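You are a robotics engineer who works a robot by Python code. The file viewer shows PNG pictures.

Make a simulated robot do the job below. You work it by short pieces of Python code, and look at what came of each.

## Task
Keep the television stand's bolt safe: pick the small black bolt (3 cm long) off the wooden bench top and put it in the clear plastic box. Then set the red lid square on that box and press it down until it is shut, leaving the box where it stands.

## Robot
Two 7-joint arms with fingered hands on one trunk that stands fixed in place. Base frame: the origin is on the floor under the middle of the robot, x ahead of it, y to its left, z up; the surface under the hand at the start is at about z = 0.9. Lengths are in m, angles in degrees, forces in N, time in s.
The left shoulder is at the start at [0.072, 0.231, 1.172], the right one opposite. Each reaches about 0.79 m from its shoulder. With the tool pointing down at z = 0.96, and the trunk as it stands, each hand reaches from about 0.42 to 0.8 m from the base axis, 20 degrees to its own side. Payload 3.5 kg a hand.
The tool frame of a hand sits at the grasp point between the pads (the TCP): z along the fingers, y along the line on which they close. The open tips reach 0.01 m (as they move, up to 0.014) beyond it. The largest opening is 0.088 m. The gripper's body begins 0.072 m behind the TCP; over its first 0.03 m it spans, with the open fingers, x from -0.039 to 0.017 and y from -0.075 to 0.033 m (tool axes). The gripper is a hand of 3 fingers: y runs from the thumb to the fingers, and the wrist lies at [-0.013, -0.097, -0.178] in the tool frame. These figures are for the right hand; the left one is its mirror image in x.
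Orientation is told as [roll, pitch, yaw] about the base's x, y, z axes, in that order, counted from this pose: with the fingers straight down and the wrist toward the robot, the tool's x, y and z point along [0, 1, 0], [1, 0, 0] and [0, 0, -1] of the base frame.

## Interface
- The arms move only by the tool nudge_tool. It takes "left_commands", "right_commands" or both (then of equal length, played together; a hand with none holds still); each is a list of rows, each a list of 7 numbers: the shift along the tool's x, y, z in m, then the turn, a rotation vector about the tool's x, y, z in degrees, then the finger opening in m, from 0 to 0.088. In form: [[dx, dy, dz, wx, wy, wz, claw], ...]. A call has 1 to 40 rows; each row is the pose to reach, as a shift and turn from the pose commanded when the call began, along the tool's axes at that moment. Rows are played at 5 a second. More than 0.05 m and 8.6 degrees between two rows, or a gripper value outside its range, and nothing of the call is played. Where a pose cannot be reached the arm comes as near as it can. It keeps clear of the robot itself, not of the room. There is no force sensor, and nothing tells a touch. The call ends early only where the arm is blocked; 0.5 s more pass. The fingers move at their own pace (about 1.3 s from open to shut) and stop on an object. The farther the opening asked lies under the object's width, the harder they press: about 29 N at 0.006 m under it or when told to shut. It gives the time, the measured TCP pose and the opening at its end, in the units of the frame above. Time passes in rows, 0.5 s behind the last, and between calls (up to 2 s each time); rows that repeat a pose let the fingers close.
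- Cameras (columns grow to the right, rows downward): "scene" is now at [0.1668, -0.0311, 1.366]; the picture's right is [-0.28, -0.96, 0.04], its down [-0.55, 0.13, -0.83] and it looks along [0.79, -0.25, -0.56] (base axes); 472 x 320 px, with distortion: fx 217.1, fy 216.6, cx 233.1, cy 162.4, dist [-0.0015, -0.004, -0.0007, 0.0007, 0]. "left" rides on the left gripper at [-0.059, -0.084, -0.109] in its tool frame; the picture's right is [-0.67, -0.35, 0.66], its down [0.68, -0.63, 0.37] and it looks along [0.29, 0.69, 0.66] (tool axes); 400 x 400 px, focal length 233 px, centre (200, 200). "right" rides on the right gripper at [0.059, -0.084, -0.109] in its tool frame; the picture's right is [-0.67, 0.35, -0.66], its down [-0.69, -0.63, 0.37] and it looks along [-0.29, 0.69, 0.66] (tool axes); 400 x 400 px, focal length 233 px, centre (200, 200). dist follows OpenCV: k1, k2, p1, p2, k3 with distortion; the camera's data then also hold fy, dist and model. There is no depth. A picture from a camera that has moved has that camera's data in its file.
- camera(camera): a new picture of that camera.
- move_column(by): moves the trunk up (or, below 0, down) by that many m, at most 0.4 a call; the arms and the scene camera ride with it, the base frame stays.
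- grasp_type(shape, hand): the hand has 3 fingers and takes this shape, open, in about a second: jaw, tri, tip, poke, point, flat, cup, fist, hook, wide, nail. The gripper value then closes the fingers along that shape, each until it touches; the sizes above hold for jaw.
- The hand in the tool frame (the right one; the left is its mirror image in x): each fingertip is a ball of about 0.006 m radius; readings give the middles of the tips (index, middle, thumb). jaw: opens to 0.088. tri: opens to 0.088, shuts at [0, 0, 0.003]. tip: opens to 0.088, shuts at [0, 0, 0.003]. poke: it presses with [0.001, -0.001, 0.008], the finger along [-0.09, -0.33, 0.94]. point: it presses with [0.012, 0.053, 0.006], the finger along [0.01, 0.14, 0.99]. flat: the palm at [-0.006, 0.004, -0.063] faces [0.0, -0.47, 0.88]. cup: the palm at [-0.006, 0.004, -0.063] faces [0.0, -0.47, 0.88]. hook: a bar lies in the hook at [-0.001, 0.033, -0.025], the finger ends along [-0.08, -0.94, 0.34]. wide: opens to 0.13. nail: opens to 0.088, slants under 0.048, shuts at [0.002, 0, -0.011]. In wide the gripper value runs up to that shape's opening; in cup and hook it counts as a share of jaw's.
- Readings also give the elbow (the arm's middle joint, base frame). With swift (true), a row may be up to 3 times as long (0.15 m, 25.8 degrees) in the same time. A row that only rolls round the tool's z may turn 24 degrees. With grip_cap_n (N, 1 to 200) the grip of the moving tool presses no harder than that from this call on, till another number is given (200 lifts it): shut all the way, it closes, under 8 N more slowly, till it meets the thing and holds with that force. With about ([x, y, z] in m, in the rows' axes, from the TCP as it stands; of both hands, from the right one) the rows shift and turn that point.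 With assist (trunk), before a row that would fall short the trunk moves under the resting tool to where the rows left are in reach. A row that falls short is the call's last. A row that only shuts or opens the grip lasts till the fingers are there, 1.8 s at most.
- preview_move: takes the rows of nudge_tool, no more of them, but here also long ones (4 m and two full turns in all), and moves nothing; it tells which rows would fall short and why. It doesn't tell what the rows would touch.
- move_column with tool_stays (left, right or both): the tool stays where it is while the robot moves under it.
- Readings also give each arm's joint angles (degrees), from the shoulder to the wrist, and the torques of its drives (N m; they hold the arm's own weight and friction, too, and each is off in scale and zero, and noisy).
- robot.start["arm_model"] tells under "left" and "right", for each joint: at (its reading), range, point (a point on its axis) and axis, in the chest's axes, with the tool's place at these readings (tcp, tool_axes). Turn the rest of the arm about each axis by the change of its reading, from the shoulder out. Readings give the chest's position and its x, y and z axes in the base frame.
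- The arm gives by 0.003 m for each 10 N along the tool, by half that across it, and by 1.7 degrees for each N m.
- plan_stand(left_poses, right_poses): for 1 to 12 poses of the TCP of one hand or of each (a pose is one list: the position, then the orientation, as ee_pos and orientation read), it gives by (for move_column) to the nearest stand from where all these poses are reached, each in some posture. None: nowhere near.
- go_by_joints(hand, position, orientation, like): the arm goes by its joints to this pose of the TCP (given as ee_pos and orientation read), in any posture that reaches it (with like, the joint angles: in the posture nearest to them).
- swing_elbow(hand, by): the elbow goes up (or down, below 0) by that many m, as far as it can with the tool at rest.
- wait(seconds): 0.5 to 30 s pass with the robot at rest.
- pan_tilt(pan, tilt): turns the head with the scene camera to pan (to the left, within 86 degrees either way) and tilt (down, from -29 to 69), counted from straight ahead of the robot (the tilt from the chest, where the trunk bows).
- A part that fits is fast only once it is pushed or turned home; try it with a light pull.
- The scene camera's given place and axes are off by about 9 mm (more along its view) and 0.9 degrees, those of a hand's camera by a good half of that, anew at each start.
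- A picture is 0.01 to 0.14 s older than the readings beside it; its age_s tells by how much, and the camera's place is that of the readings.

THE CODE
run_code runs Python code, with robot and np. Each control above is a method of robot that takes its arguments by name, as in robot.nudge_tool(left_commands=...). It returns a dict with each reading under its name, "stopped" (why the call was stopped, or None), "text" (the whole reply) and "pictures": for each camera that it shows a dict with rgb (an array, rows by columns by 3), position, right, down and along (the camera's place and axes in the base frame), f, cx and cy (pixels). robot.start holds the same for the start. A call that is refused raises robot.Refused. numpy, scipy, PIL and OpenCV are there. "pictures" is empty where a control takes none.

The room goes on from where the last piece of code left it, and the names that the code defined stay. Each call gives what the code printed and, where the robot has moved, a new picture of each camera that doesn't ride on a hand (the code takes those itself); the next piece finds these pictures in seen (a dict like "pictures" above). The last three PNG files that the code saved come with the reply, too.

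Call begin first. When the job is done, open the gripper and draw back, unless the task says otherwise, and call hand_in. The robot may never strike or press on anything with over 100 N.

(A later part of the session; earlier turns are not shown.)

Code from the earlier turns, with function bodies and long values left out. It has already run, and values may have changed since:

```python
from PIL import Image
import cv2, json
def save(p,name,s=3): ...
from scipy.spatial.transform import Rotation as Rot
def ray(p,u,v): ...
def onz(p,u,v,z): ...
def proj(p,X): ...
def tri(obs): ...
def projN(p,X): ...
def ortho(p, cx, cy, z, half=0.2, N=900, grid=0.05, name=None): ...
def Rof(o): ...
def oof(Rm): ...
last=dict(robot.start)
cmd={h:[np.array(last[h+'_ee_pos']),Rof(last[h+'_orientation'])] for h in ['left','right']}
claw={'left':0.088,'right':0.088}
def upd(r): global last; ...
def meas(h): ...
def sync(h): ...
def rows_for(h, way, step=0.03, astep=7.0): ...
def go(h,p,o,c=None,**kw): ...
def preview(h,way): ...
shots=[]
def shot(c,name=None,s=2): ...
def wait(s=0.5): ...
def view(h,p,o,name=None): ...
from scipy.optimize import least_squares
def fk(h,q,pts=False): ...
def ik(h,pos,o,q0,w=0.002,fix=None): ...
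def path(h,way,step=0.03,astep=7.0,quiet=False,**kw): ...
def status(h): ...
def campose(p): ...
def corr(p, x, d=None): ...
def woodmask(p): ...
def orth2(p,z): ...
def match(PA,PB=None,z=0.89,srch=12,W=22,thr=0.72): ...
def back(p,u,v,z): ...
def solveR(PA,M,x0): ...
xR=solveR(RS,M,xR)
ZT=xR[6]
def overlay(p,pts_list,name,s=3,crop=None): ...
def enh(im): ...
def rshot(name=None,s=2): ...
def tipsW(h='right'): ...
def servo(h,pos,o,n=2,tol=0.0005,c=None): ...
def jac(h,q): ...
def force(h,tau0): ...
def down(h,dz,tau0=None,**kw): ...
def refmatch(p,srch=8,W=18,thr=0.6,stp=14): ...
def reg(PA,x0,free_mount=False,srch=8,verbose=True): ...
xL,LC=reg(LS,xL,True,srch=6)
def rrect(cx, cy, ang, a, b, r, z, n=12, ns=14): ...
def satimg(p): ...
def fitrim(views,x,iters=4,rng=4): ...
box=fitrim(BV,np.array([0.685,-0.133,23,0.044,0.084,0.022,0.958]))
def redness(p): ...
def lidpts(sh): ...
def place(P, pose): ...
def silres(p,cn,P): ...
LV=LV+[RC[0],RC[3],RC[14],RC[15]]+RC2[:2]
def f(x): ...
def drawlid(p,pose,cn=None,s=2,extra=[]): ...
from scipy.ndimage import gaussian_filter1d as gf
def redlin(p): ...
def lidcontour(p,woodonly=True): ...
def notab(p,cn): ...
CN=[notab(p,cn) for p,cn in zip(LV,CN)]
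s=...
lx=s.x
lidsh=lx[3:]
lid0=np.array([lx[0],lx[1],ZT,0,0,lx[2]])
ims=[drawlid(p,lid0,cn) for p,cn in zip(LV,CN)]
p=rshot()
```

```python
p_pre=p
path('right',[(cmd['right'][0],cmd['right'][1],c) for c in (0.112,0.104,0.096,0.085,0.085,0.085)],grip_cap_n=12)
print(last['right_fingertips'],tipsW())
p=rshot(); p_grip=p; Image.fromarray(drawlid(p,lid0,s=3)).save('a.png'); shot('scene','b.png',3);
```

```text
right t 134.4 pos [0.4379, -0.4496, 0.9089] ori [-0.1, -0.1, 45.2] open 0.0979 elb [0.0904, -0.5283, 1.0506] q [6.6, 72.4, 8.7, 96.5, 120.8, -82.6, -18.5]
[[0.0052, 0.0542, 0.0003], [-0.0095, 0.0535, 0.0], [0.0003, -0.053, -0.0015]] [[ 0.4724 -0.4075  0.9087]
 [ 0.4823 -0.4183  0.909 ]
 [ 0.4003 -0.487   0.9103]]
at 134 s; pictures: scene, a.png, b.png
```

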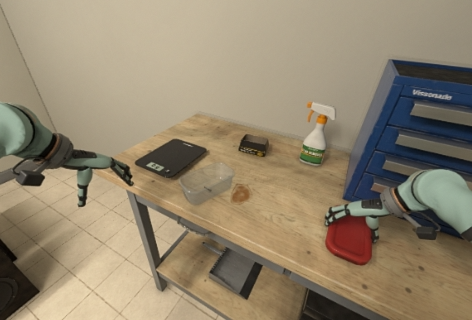

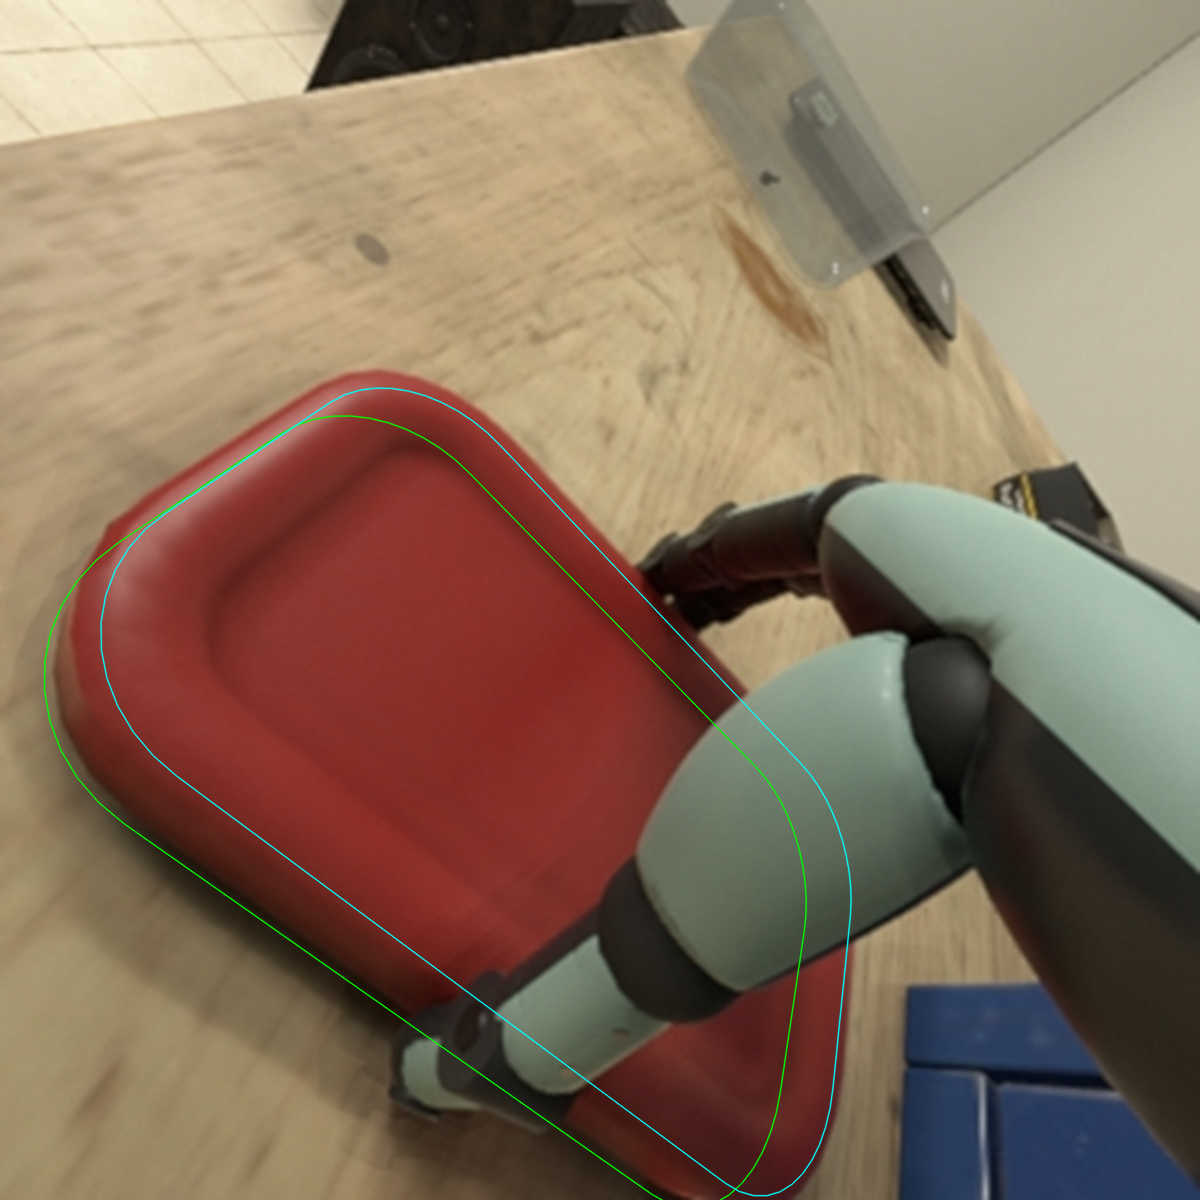

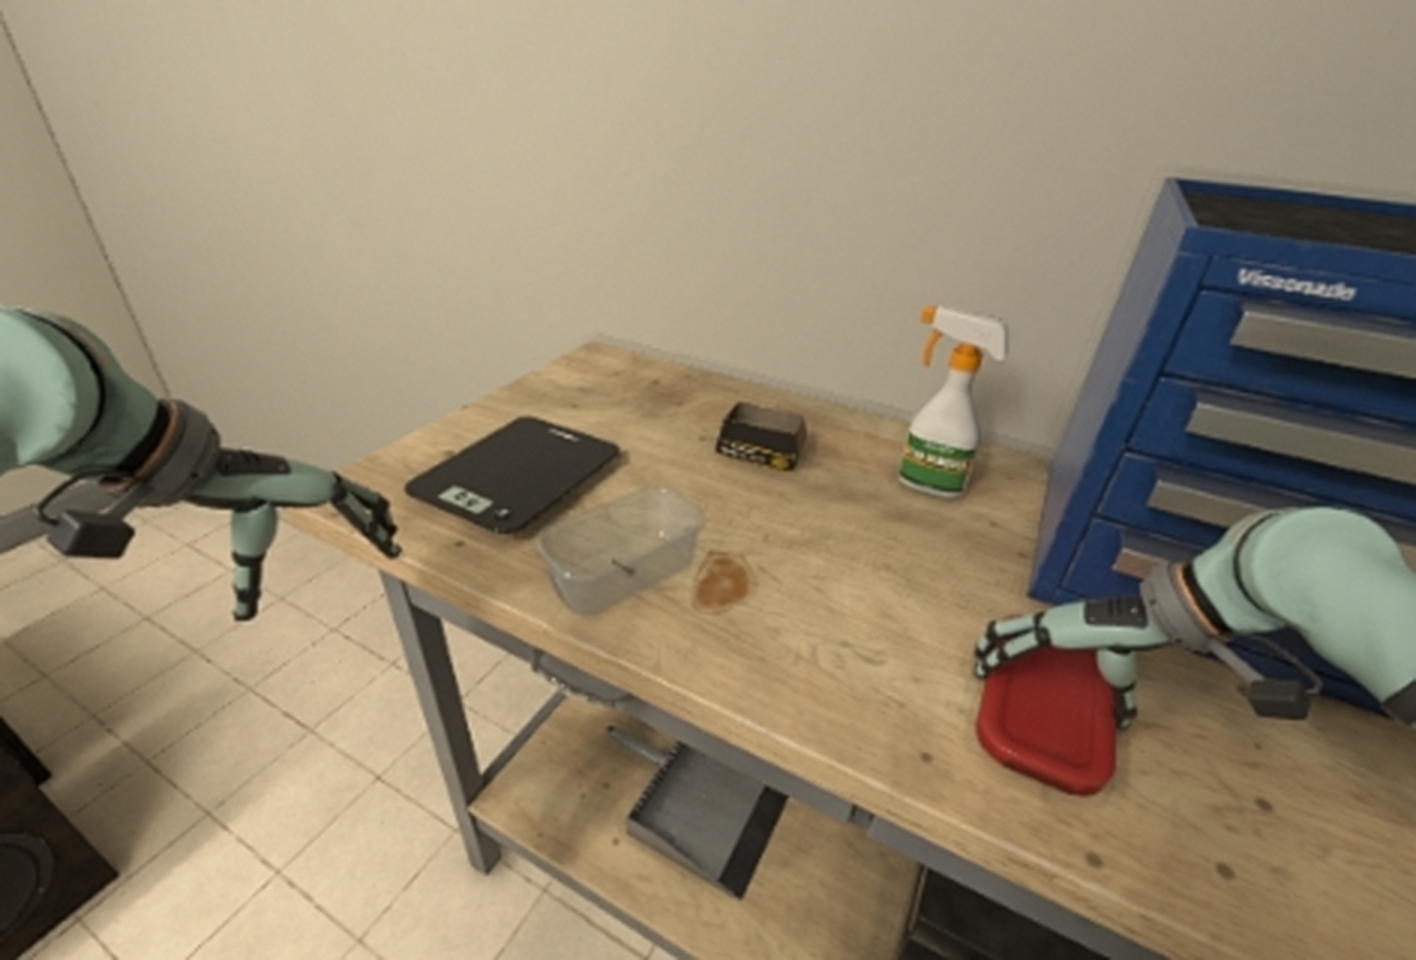

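```python
def tool2world(p,poseT):
    # poseT: (t,R) of lid in the tool frame
    t=p['tp']+p['tR']@poseT[0]; Rm=p['tR']@poseT[1]
    return np.r_[t,Rot.from_matrix(Rm).as_euler('xyz',degrees=True)]
def world2tool(p,pose):
    return p['tR'].T@(pose[:3]-p['tp']), p['tR'].T@Rot.from_euler('xyz',pose[3:],degrees=True).as_matrix()
LP=lidpts(lidsh)
def fitlid(views,pose0,prior=(0.01,0.01,0.01,5,5,5),woodonly=True,verbose=True):
    CNs=[]
    for p in views:
        cn=lidcontour(p,woodonly); Rm=Rot.from_euler('xyz',pose0[3:],degrees=True).as_matrix()
        X=back(p,cn[0][:,0],cn[0][:,1],pose0[2]+0.003); l=(X-pose0[:3])@Rm; pc=(p['position']-pose0[:3])@Rm
        ok=~((l[:,1]>0.07)&(np.abs(l[:,0])<0.03)&(pc[1]>0.03)); CNs.append((cn[0][ok],cn[1][ok]))
    def f(x):
        P=place(LP,x); return np.r_[np.concatenate([silres(p,cn,P) for p,cn in zip(views,CNs)]),(x-pose0)/np.array(prior)*0.5]
    s=least_squares(f,pose0,loss='soft_l1',f_scale=0.5,x_scale=[.001]*3+[.5]*3)
    s=least_squares(f,s.x,loss='cauchy',f_scale=0.5,x_scale=[.001]*3+[.5]*3)
    if verbose: print('lid',s.x,'n',len(s.fun),'med',np.median(np.abs(s.fun)))
    return s.x,CNs
lp,_=fitlid([p_pre],lid0); lg,_=fitlid([p_grip],lid0)
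LT=world2tool(p_grip,lg)
go('right',cmd['right'][0]+[0,0,0.03],cmd['right'][1],0.085,step=0.006); wait(0.5); print(last['right_fingertips'])
p=rshot(); pe=tool2world(p,LT); print('expected',pe); l1,cn=fitlid([p],pe)
Image.fromarray(drawlid(p,l1,cn[0],s=3)).save('a.png'); shot('scene','b.png',3);
```

```text
lid [ 0.4386 -0.4525  0.9026  0.0165 -0.3018 45.4198] n 129 med 0.16154237427465645
lid [ 0.4399 -0.4507  0.9021  0.1275 -0.3786 45.5955] n 118 med 0.18968273723036333
right t 135.9 pos [0.4396, -0.4511, 0.9356] ori [-0.1, -0.2, 45.2] open 0.0976 elb [0.0895, -0.5296, 1.0741] q [6.9, 75.8, 10.1, 97.2, 124.2, -84.0, -16.3]
[[0.0052, 0.0542, 0.0003], [-0.009, 0.0539, 0.0004], [0.0003, -0.053, -0.0015]]
expected [ 0.4411 -0.453   0.9285  0.1268 -0.4786 45.5955]
lid [ 0.439  -0.4515  0.9279 -1.2032  0.585  45.8619] n 114 med 0.24808190900188976
at 136 s; pictures: scene, a.png, b.png
```

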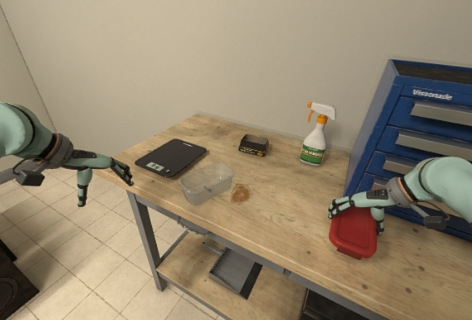

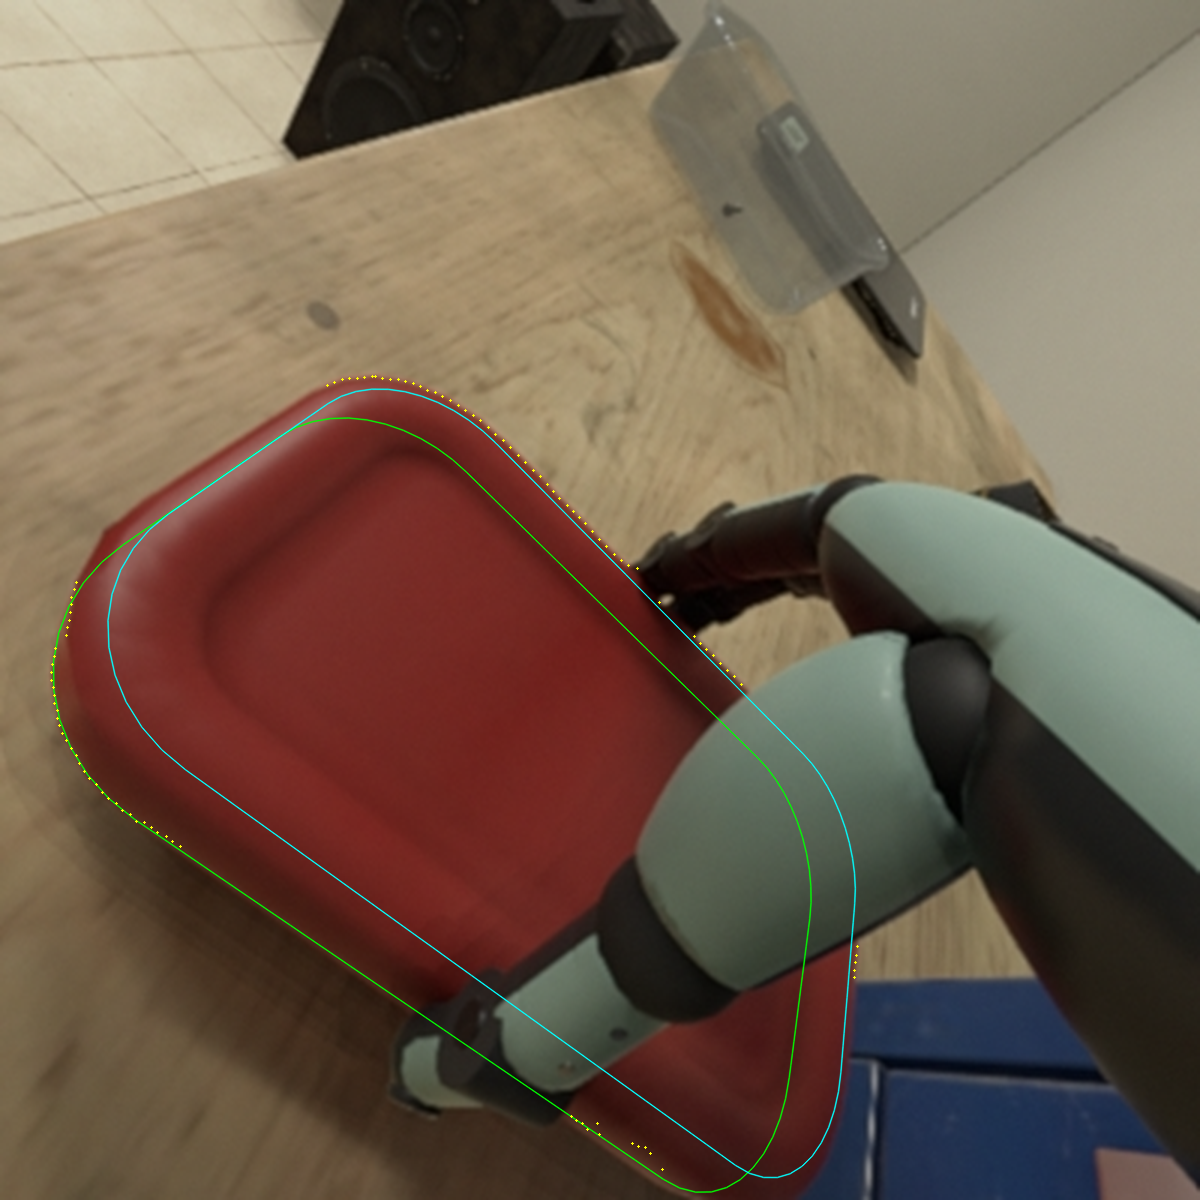

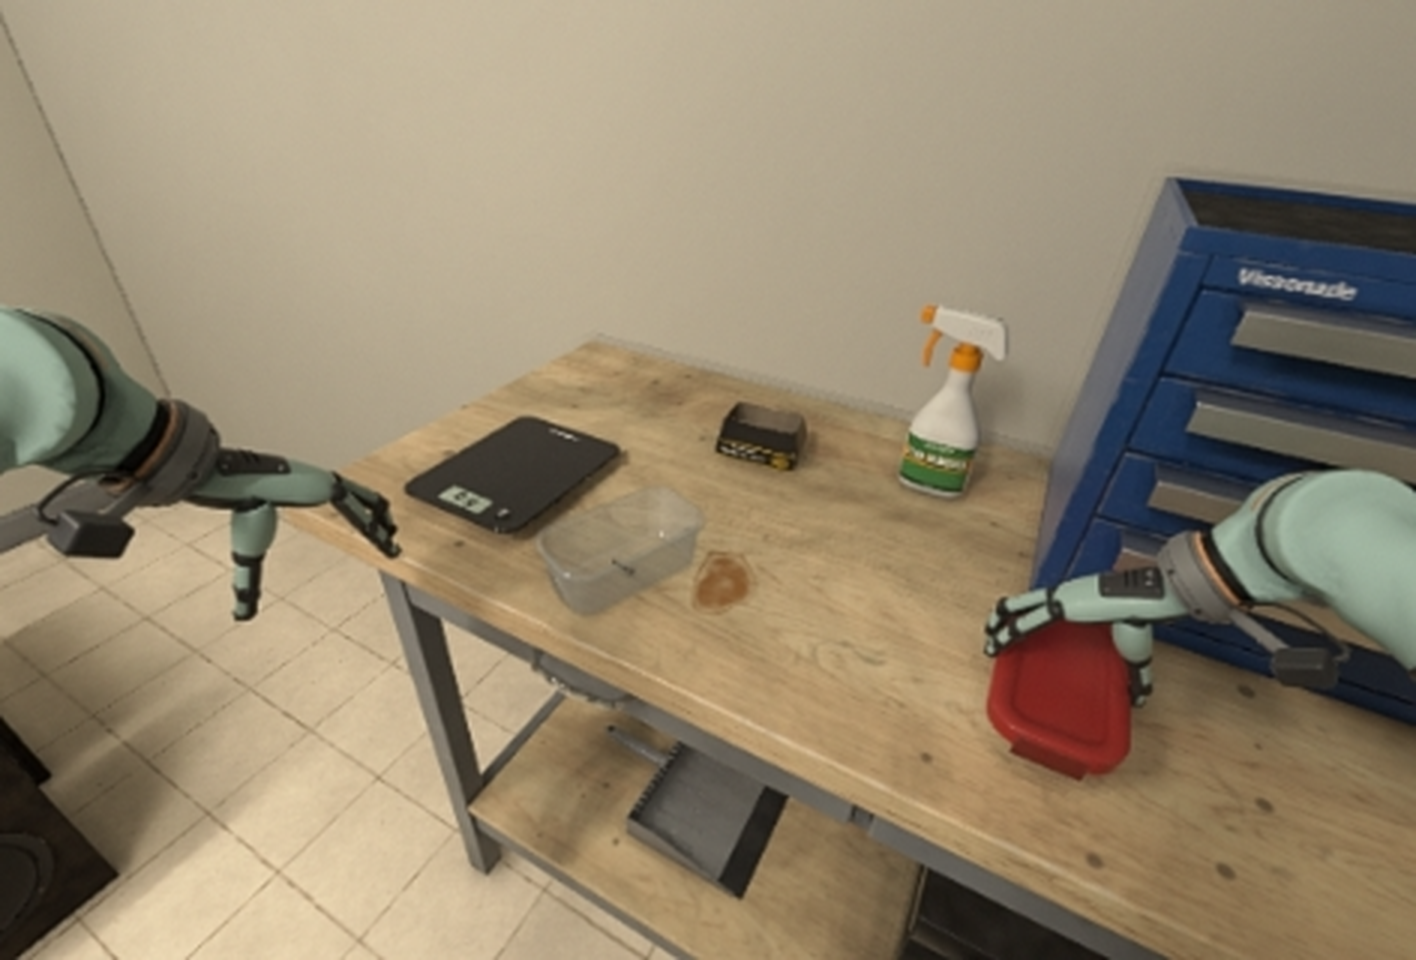

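```python
way=[([0.44,-0.44,1.01],[0,0,45],0.085),([0.55,-0.28,1.01],[0,0,33],0.085),([0.6836,-0.1327,1.01],[0,0,22.3],0.085)]
r=preview('right',way+[([0.6836,-0.1327,0.95],[0,0,22.3],0.085)])
if 'every row is in reach' in r['text']:
    path('right',way,step=0.015); wait(0.6); status('right'); print(last['right_fingertips'])
    pr=shot('right','a.png'); pl=shot('left','b.png',3); shot('scene','c.png',3)
```

```text
every row is in reach
right fingertips at the last pose, as now bent (base frame): [[0.732, -0.107, 0.95], [0.737, -0.12, 0.949], [0.635, -0.153, 0.951]]
right t 143.7 pos [0.6859, -0.1318, 1.0098] ori [0.0, 0.1, 22.4] open 0.0972 elb [0.3587, -0.3229, 1.1133] q [79.9, 36.7, -41.2, 64.9, 83.9, -85.8, 39.2]
right t 144.3 pos [0.6859, -0.132, 1.01] ori [0.0, 0.0, 22.4] open 0.0971 elb [0.3587, -0.3229, 1.1133] q [79.9, 36.7, -41.2, 64.9, 83.9, -85.8, 39.2]
[[0.0054, 0.0535, 0.0001], [-0.0083, 0.0532, 0.0003], [0.0013, -0.0538, -0.0009]]
at 144 s; pictures: scene, a.png, b.png, c.png
```

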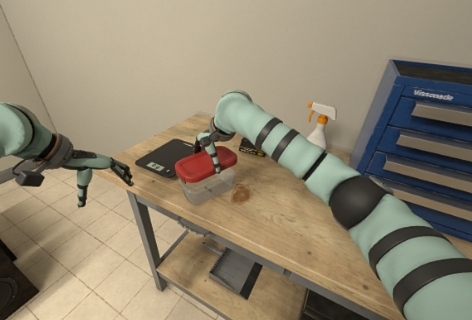

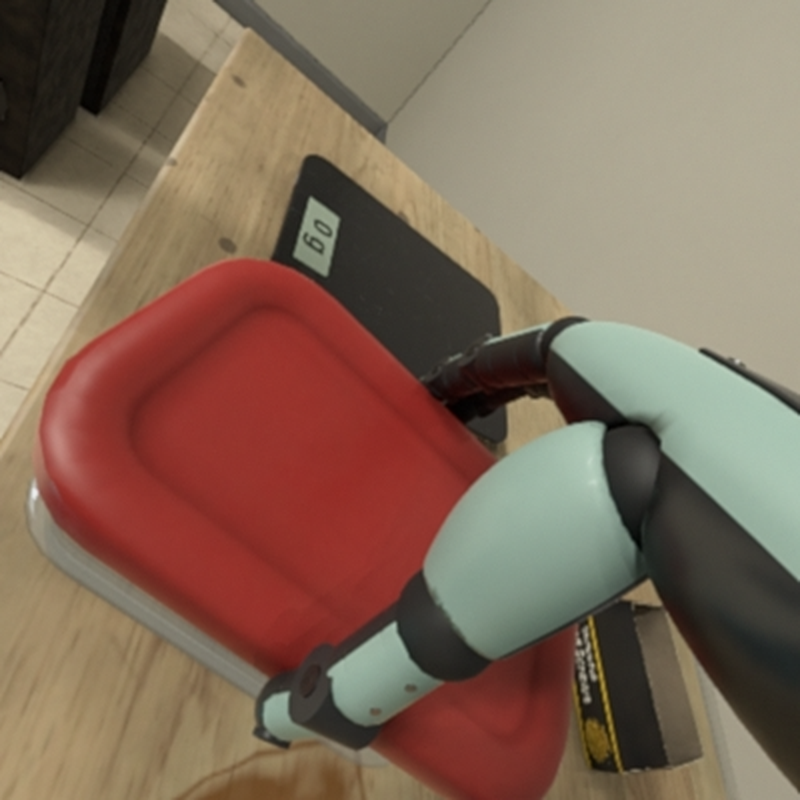

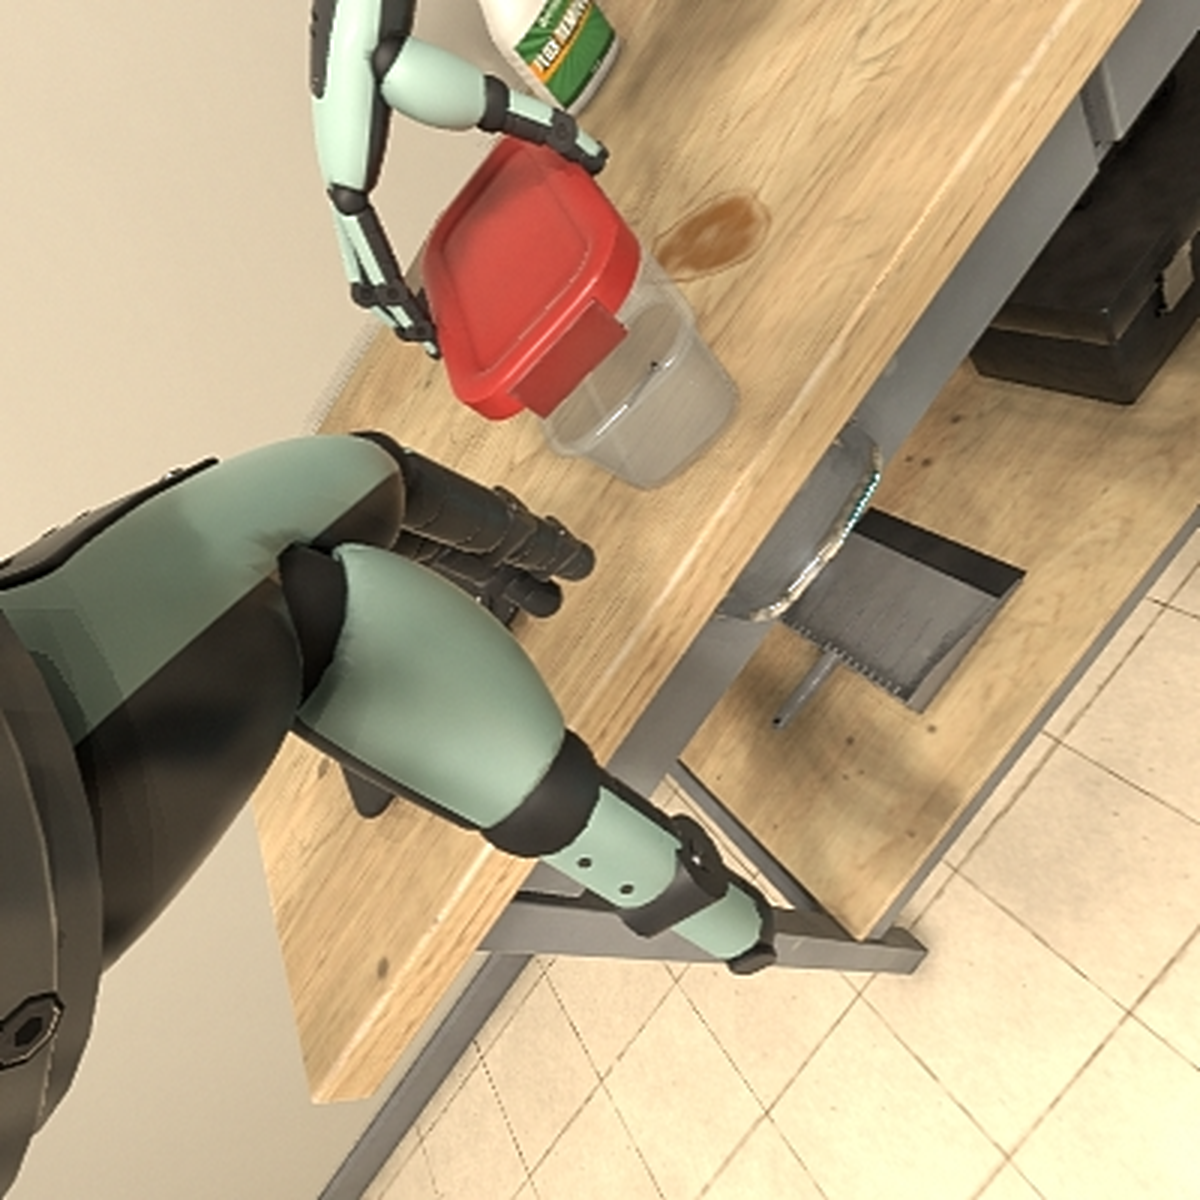

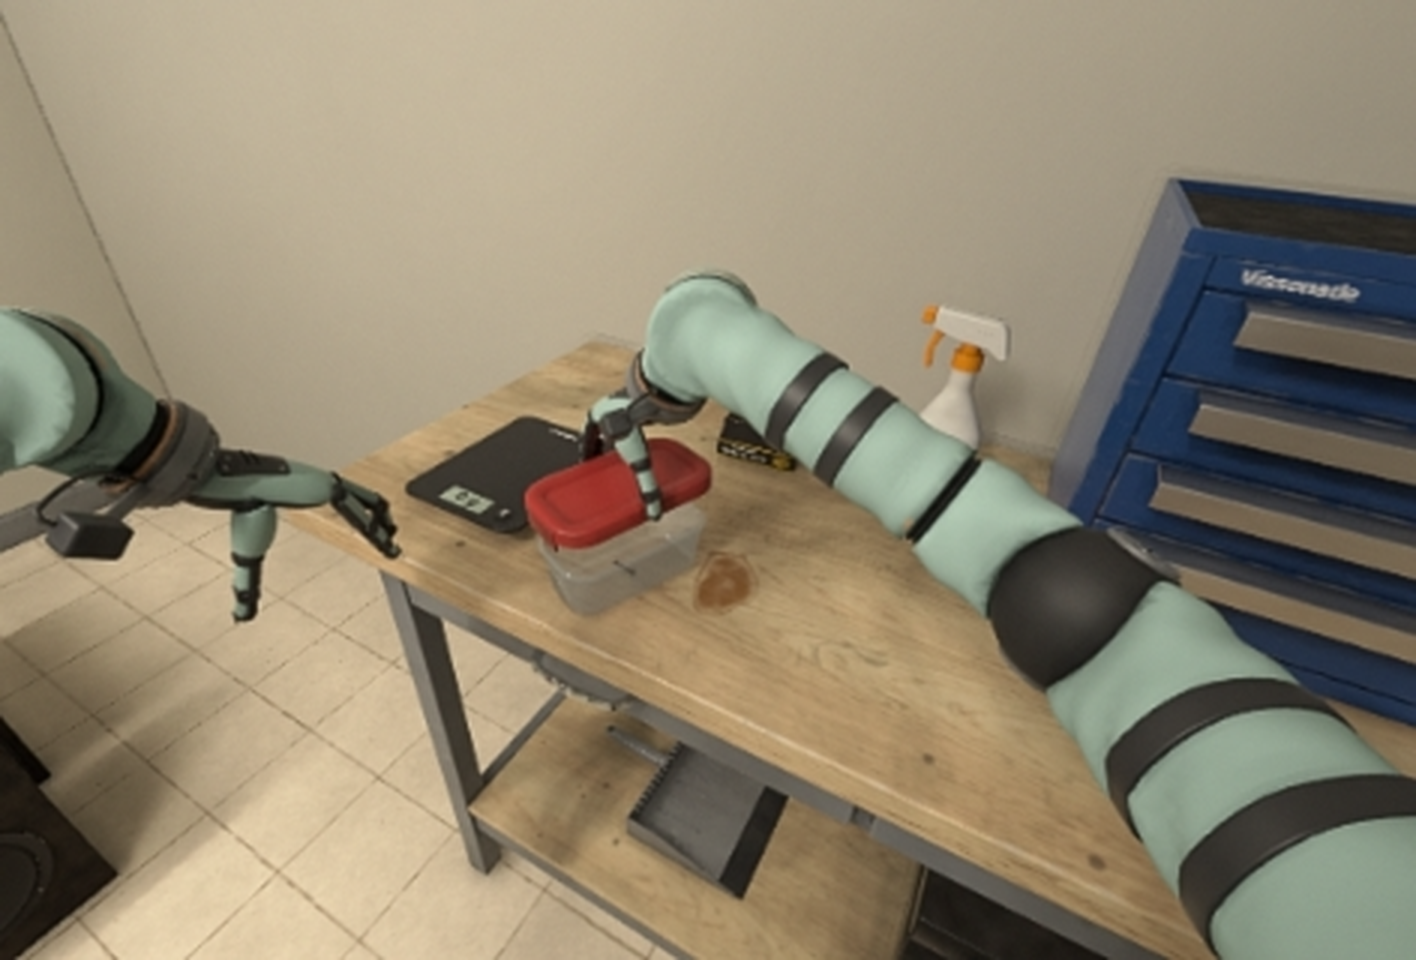

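```python
ps=shots[-1]
xS,_=reg([ps],np.zeros(6),True,srch=25); xS,(psc,)=reg([ps],xS,True,srch=6)
_,(plc,)=reg([pl],xL); _,(prc,)=reg([pr],xR[:6])
def lidcontour2(p):
    rl=redlin(p)
    r=cv2.resize(rl,None,fx=4,fy=4,interpolation=cv2.INTER_CUBIC)
    g=cv2.resize(p['rgb'],None,fx=4,fy=4,interpolation=cv2.INTER_CUBIC).astype(np.float32)
    m=((r>20)&(r/(g[...,0]+5)>0.2)).astype(np.uint8); m=cv2.morphologyEx(m,cv2.MORPH_OPEN,np.ones((5,5)))
    cs,_=cv2.findContours(m,cv2.RETR_EXTERNAL,cv2.CHAIN_APPROX_NONE); C=[];Nn=[]
    amax=max(cv2.contourArea(c) for c in cs)
    for c in cs:
        if cv2.contourArea(c)<0.08*amax: continue
        c=c[:,0].astype(float)
        cs_=gf(c,10,axis=0,mode='wrap'); t=np.roll(cs_,-3,0)-np.roll(cs_,3,0); n=np.stack([t[:,1],-t[:,0]],1); n/=np.linalg.norm(n,axis=1)[:,None]+1e-9
        if ((c-c.mean(0))*n).sum()<0: n=-n
        c=(gf(c,2,axis=0,mode='wrap')+.5)/4-.5; C.append(c[::6]); Nn.append(n[::6])
    c=np.vstack(C);n=np.vstack(Nn)
    tt=np.arange(-4,4.01,0.25); U=(c[:,:1]+n[:,:1]*tt).astype(np.float32);V=(c[:,1:]+n[:,1:]*tt).astype(np.float32)
    G=cv2.remap(p['rgb'].astype(np.float32),U,V,cv2.INTER_CUBIC)
    dc=G[:,-4:].mean(1)-G[:,:4].mean(1); dc/=np.linalg.norm(dc,axis=1)[:,None]+1e-6
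    d=np.gradient(gf((G*dc[:,None]).sum(-1),2,axis=1),axis=1)[:,8:-8]; k=d.argmax(1); c=c+n*tt[8:-8][k][:,None]
    H,W=p['rgb'].shape[:2]
    ok=(c[:,0]>5)&(c[:,0]<W-6)&(c[:,1]>5)&(c[:,1]<H-6)&(k>0)&(k<d.shape[1]-1)
    return c[ok],n[ok]
def clipbox(sg): return np.array([[x,sg*y,z] for x in(-0.028,0.028) for y in (0.083,0.089) for z in (-0.012,0.011)])
def fitlid2(views,pose0,prior=(0.01,0.01,0.01,5,5,5),verbose=True,gates=(8,3,1.5)):
    raw=[lidcontour2(p) for p in views]; x=pose0.copy()
    for gate in gates:
        CNs=[]
        for p,cn in zip(views,raw):
            ok=np.abs(silres(p,cn,place(LP,x)))<gate
            for sg in (1,-1):
                u,v=projN(p,place(clipbox(sg),x)); Hh=cv2.convexHull(np.stack([u,v],1).astype(np.float32))
                Rm=Rot.from_euler('xyz',x[3:],degrees=True).as_matrix(); pc=(p['position']-x[:3])@Rm
                if sg*pc[1]>0.0: ok&=np.array([cv2.pointPolygonTest(Hh,(float(a),float(b)),True)<-1 for a,b in cn[0]])
            CNs.append((cn[0][ok],cn[1][ok]))
        def f(y):
            P=place(LP,y); return np.r_[np.concatenate([silres(p,cn,P) for p,cn in zip(views,CNs)]),(y-pose0)/np.array(prior)*0.5]
        s=least_squares(f,x,loss='soft_l1',f_scale=0.4,x_scale=[.001]*3+[.5]*3); x=s.x
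    if verbose: print('lid',x,'n',[len(c[0]) for c in CNs],'med',np.median(np.abs(s.fun)))
    return x,CNs
pe=tool2world(pr,LT); print('expected',pe)
l2,cn=fitlid2([prc,plc,psc],pe); fitlid2([prc],l2); fitlid2([plc,psc],l2); fitlid2([prc,plc],l2)
def cropto(im,p,X,s,w):
    u,v=proj(p,X); u=int(u*s);v=int(v*s); im=np.pad(im,((w,w),(w,w),(0,0))); return im[v:v+2*w,u:u+2*w]
rimline=(np.vstack([rrect(*box)[0],rrect(*box)[0][:1]]),(255,255,255),'line')
Image.fromarray(drawlid(prc,l2,cn[0],s=3,extra=[rimline])).save('a.png')
Image.fromarray(np.hstack([cropto(drawlid(plc,l2,cn[1],s=5,extra=[rimline]),plc,[0.684,-0.133,0.98],5,400),cropto(drawlid(psc,l2,cn[2],s=9,extra=[rimline]),psc,[0.684,-0.133,0.98],9,400)])).save('b.png')
```

```text
n [344] mount [11.2709  0.6637 23.1684 -0.1971  0.9638 -1.5997] med 0.105379750725084
n [344] mount [12.3783  1.0513 23.6869  0.2729 -0.3008 -1.1084] med 0.09780764187392255
n [139] mount [-2.8762  5.7414 -7.7494  2.602  -3.9403 -3.4457] med 0.172968148815015
n [4] mount [ 3.1931 -3.2995  6.7717 14.2622  0.1393  0.7107] med 0.40004478309793395
expected [ 0.6873 -0.1338  1.0032  0.2282 -0.2793 22.795 ]
lid [ 0.6854 -0.1332  1.0019 -2.8824 -0.9213 22.2684] n [254, 95, 72] med 0.20157176067053229
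lid [ 0.6854 -0.1332  1.0019 -2.9742 -1.0742 22.2619] n [253] med 0.10594053082738952
lid [ 0.6852 -0.1318  1.0015 -2.7864  0.0257 22.3352] n [99, 73] med 0.16015884345382858
lid [ 0.6854 -0.1332  1.0018 -2.9183 -1.0037 22.2622] n [254, 95] med 0.1743112426925677
at 144 s; pictures: a.png, b.png
```

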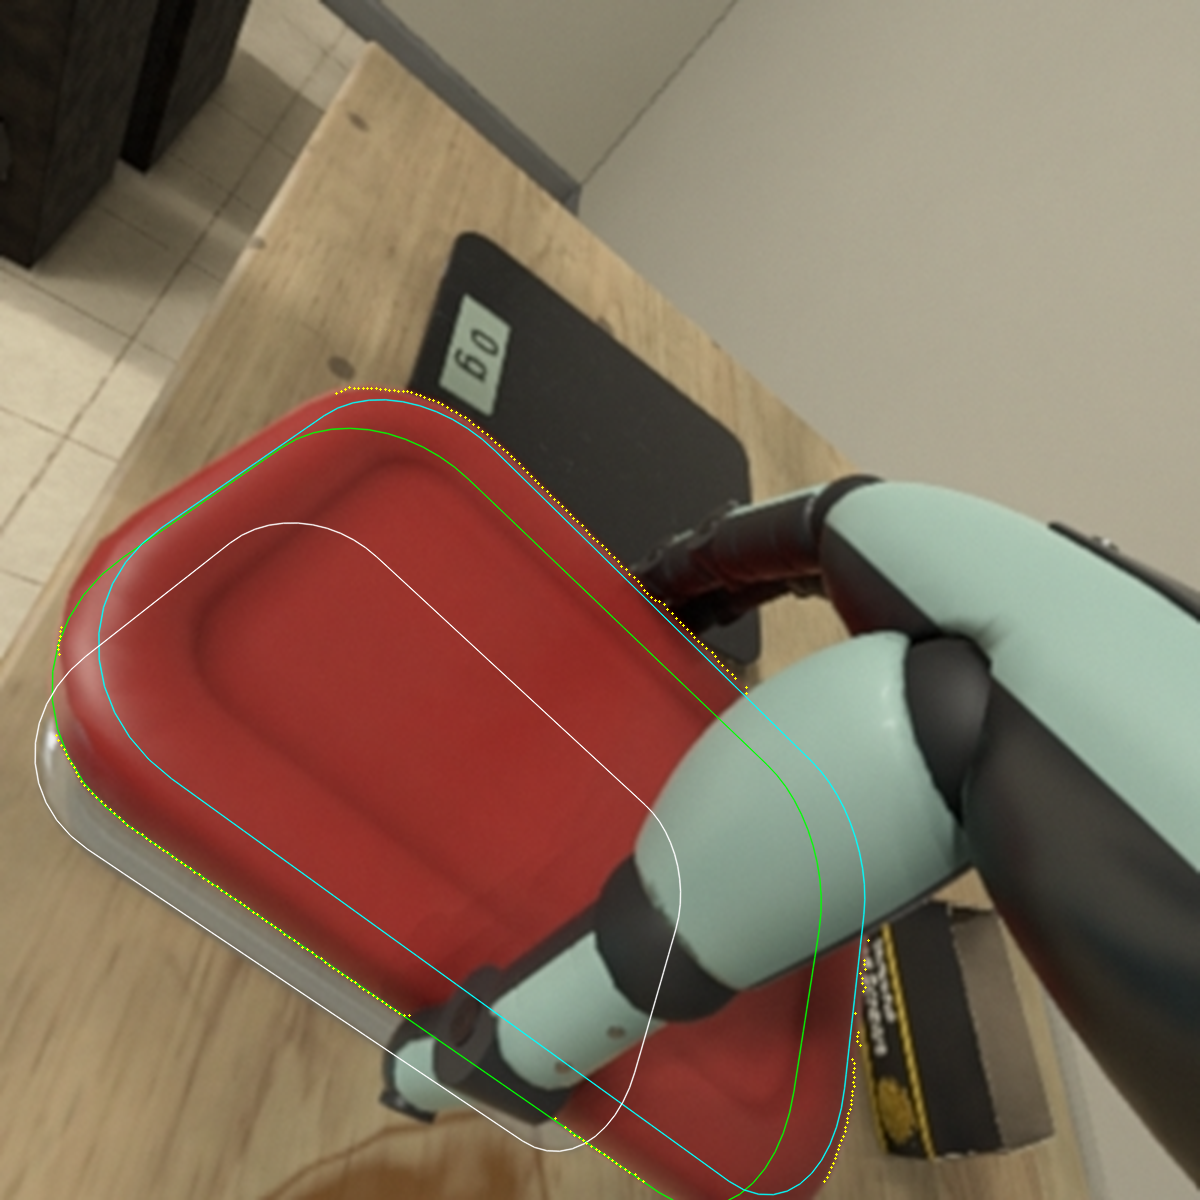

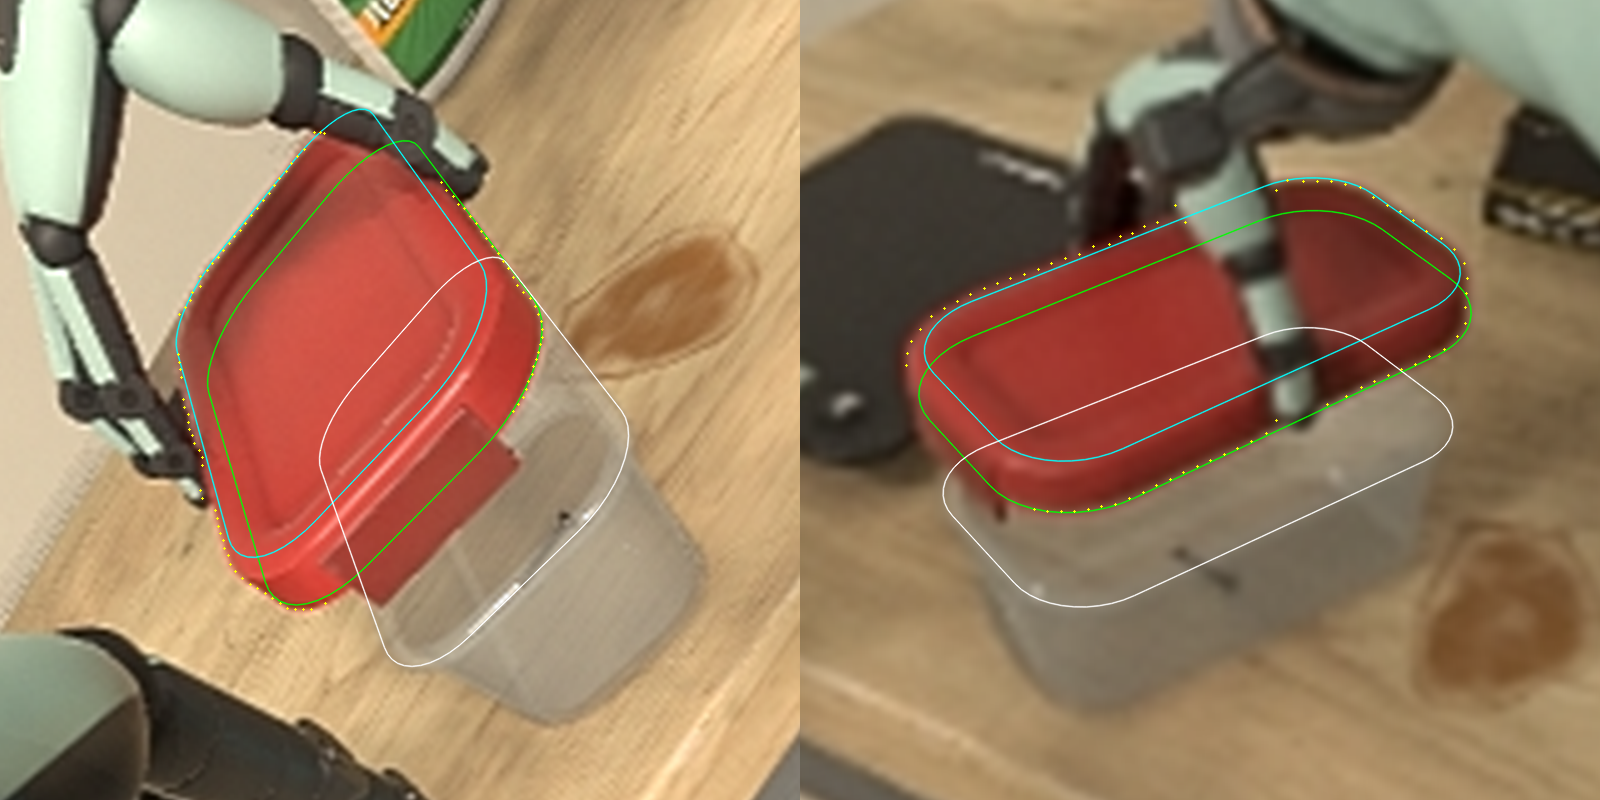

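```python
def measure_lid(pe,show=True):
    global pr,pl,prc,plc,psc
    pr=shot('right'); pl=shot('left'); ps=shot('scene')
    _,(psc,)=reg([ps],xS,verbose=False); _,(plc,)=reg([pl],xL,verbose=False); prc=corr(pr,xR[:6])
    l,cn=fitlid2([prc,plc,psc],pe); fitlid2([plc,psc],l)
    if show:
        Image.fromarray(drawlid(prc,l,cn[0],s=3,extra=[rimline])).save('a.png')
        Image.fromarray(np.hstack([cropto(drawlid(plc,l,cn[1],s=5,extra=[rimline]),plc,[0.684,-0.133,0.96],5,400),cropto(drawlid(psc,l,cn[2],s=9,extra=[rimline]),psc,[0.684,-0.133,0.96],9,400)])).save('b.png')
    return l
def movelid(l,target,step=0.006):
    Ra=Rot.from_euler('xyz',l[3:],degrees=True).as_matrix(); Rb=Rot.from_euler('xyz',target[3:],degrees=True).as_matrix()
    dR=Rb@Ra.T; p,Rm=meas('right'); pn=target[:3]+dR@(p-l[:3])
    path('right',[(cmd['right'][0]+pn-p,dR@cmd['right'][1],claw['right'])],step=step,astep=1.0); wait(0.5)
tg=np.array([box[0],box[1],0.974,0,0,box[2]])
l2[4]=-0.7
movelid(l2,tg); l3=measure_lid(tg)
```

```text
right t 145.7 pos [0.6848, -0.1332, 0.9823] ori [3.1, 0.5, 22.8] open 0.097 elb [0.3516, -0.3256, 1.0945] q [76.8, 36.2, -40.3, 63.8, 84.2, -82.5, 36.5]
lid [ 0.6847 -0.1346  0.9746 -0.5148 -0.6152 23.254 ] n [267, 86, 67] med 0.2684586101733544
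lid [ 0.6836 -0.1335  0.9739 -0.2642  0.1704 23.1926] n [88, 66] med 0.19125820006843952
at 146 s; pictures: scene, a.png, b.png
```

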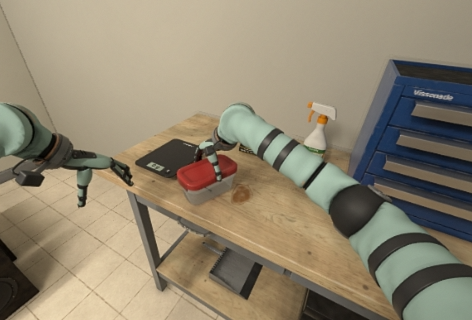

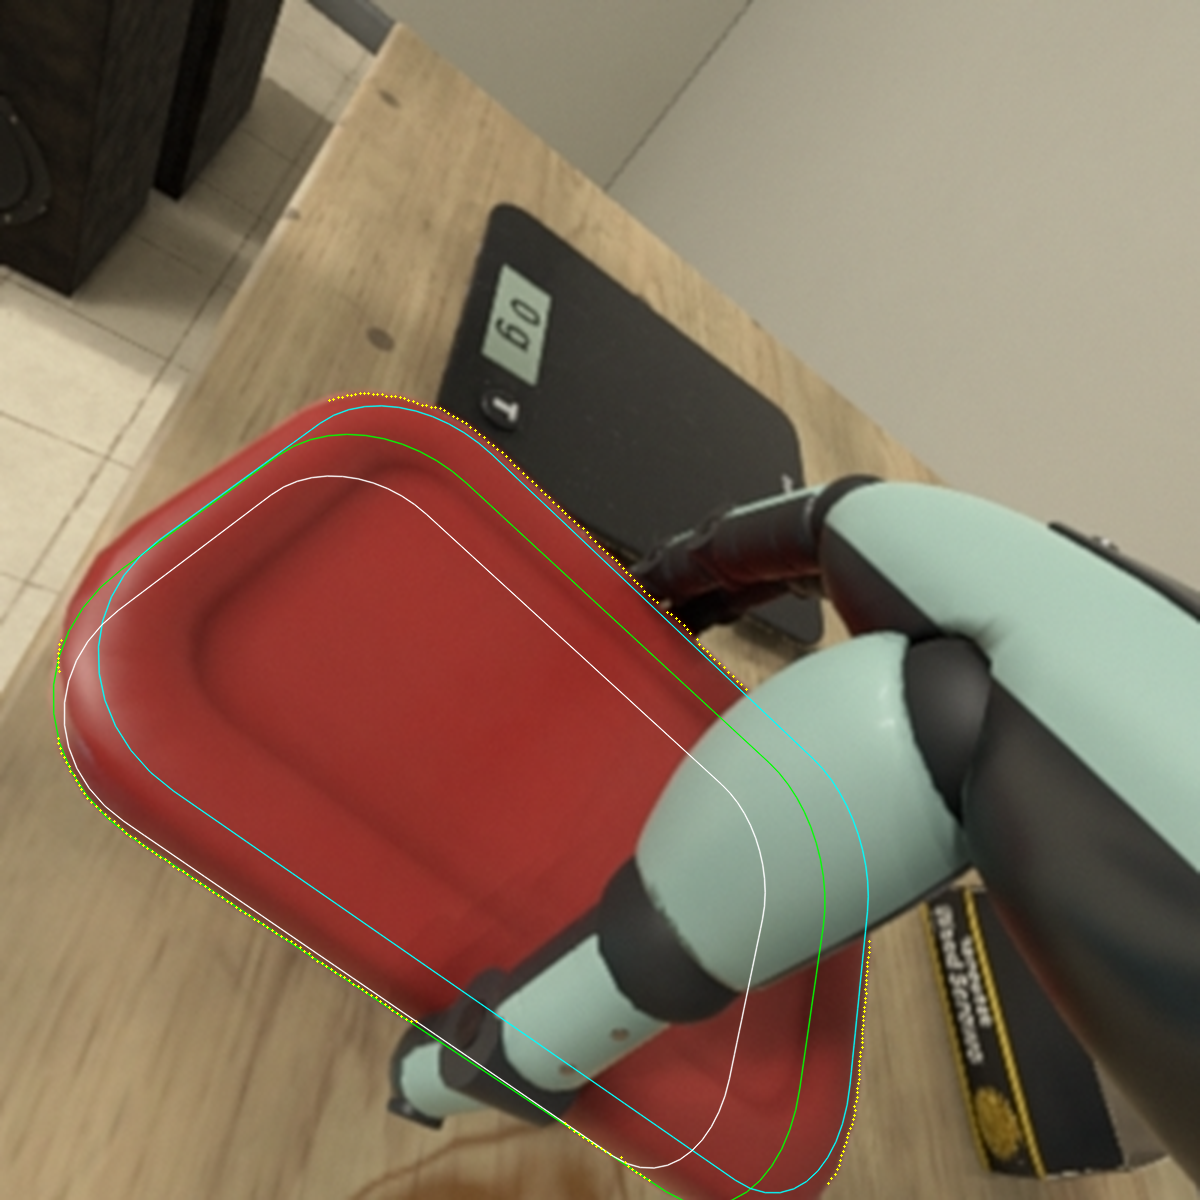

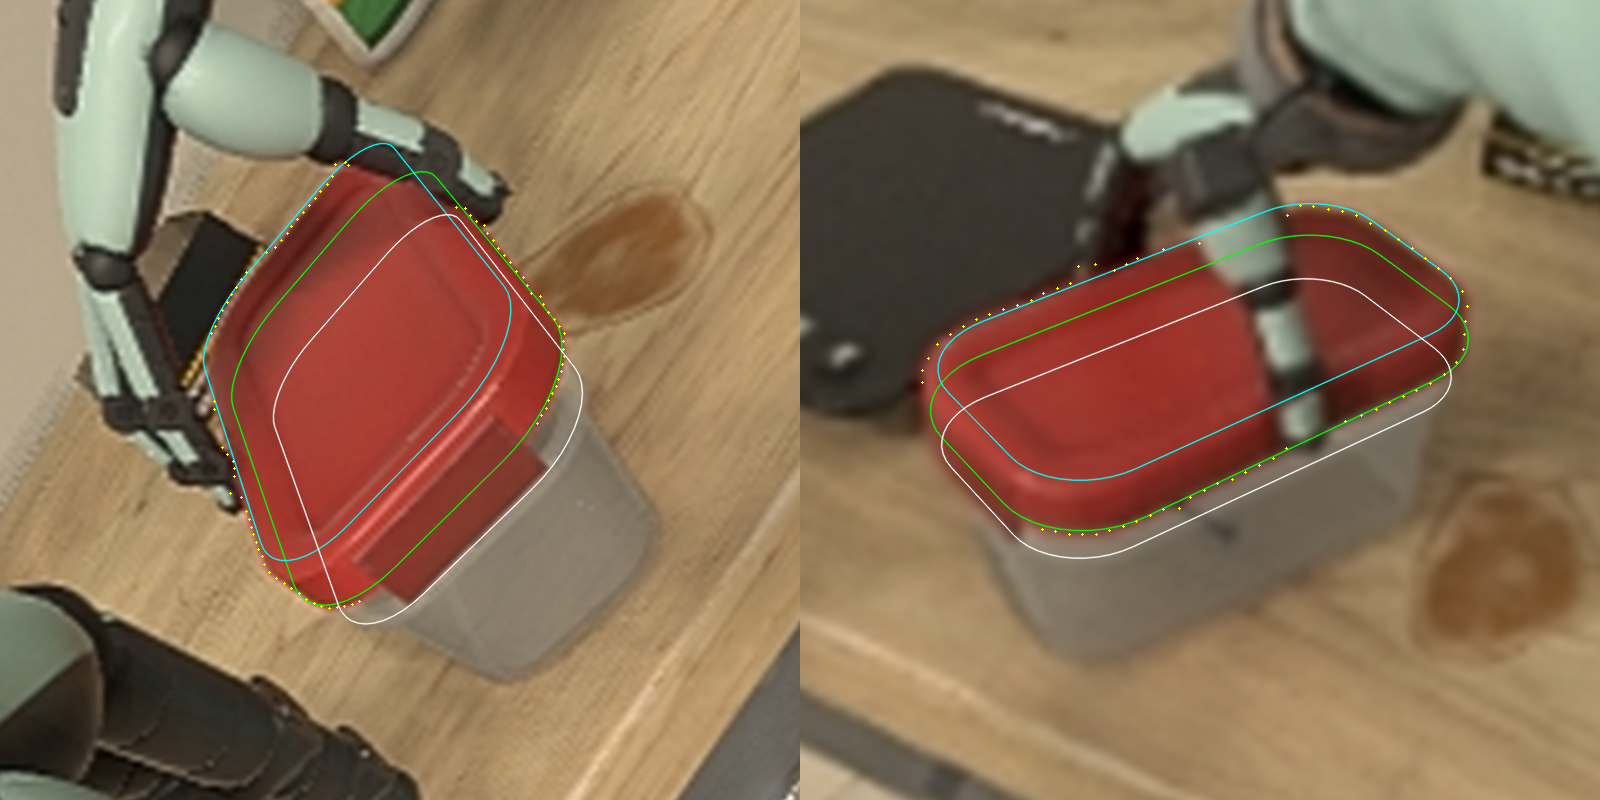

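```python
l3=np.array([0.6841,-0.1340,0.9742,-0.4,-0.2,23.2])
tg=np.array([box[0],box[1],0.9645,0,0,box[2]])
movelid(l3,tg,step=0.003); l4=measure_lid(tg); tau0=np.array(last['right_joint torques'])
```

```text
right t 147.6 pos [0.6836, -0.1303, 0.9725] ori [3.4, 1.1, 22.5] open 0.0973 elb [0.355, -0.3266, 1.0929] q [76.0, 35.8, -40.6, 64.0, 83.5, -82.0, 37.3]
lid [ 0.6816 -0.1325  0.9643 -0.8115  0.2481 22.478 ] n [268, 82, 70] med 0.2696740204850272
lid [ 0.6815 -0.1304  0.9639 -0.4063  1.0885 22.699 ] n [85, 70] med 0.1783449405410522
at 148 s; pictures: scene, a.png, b.png
```

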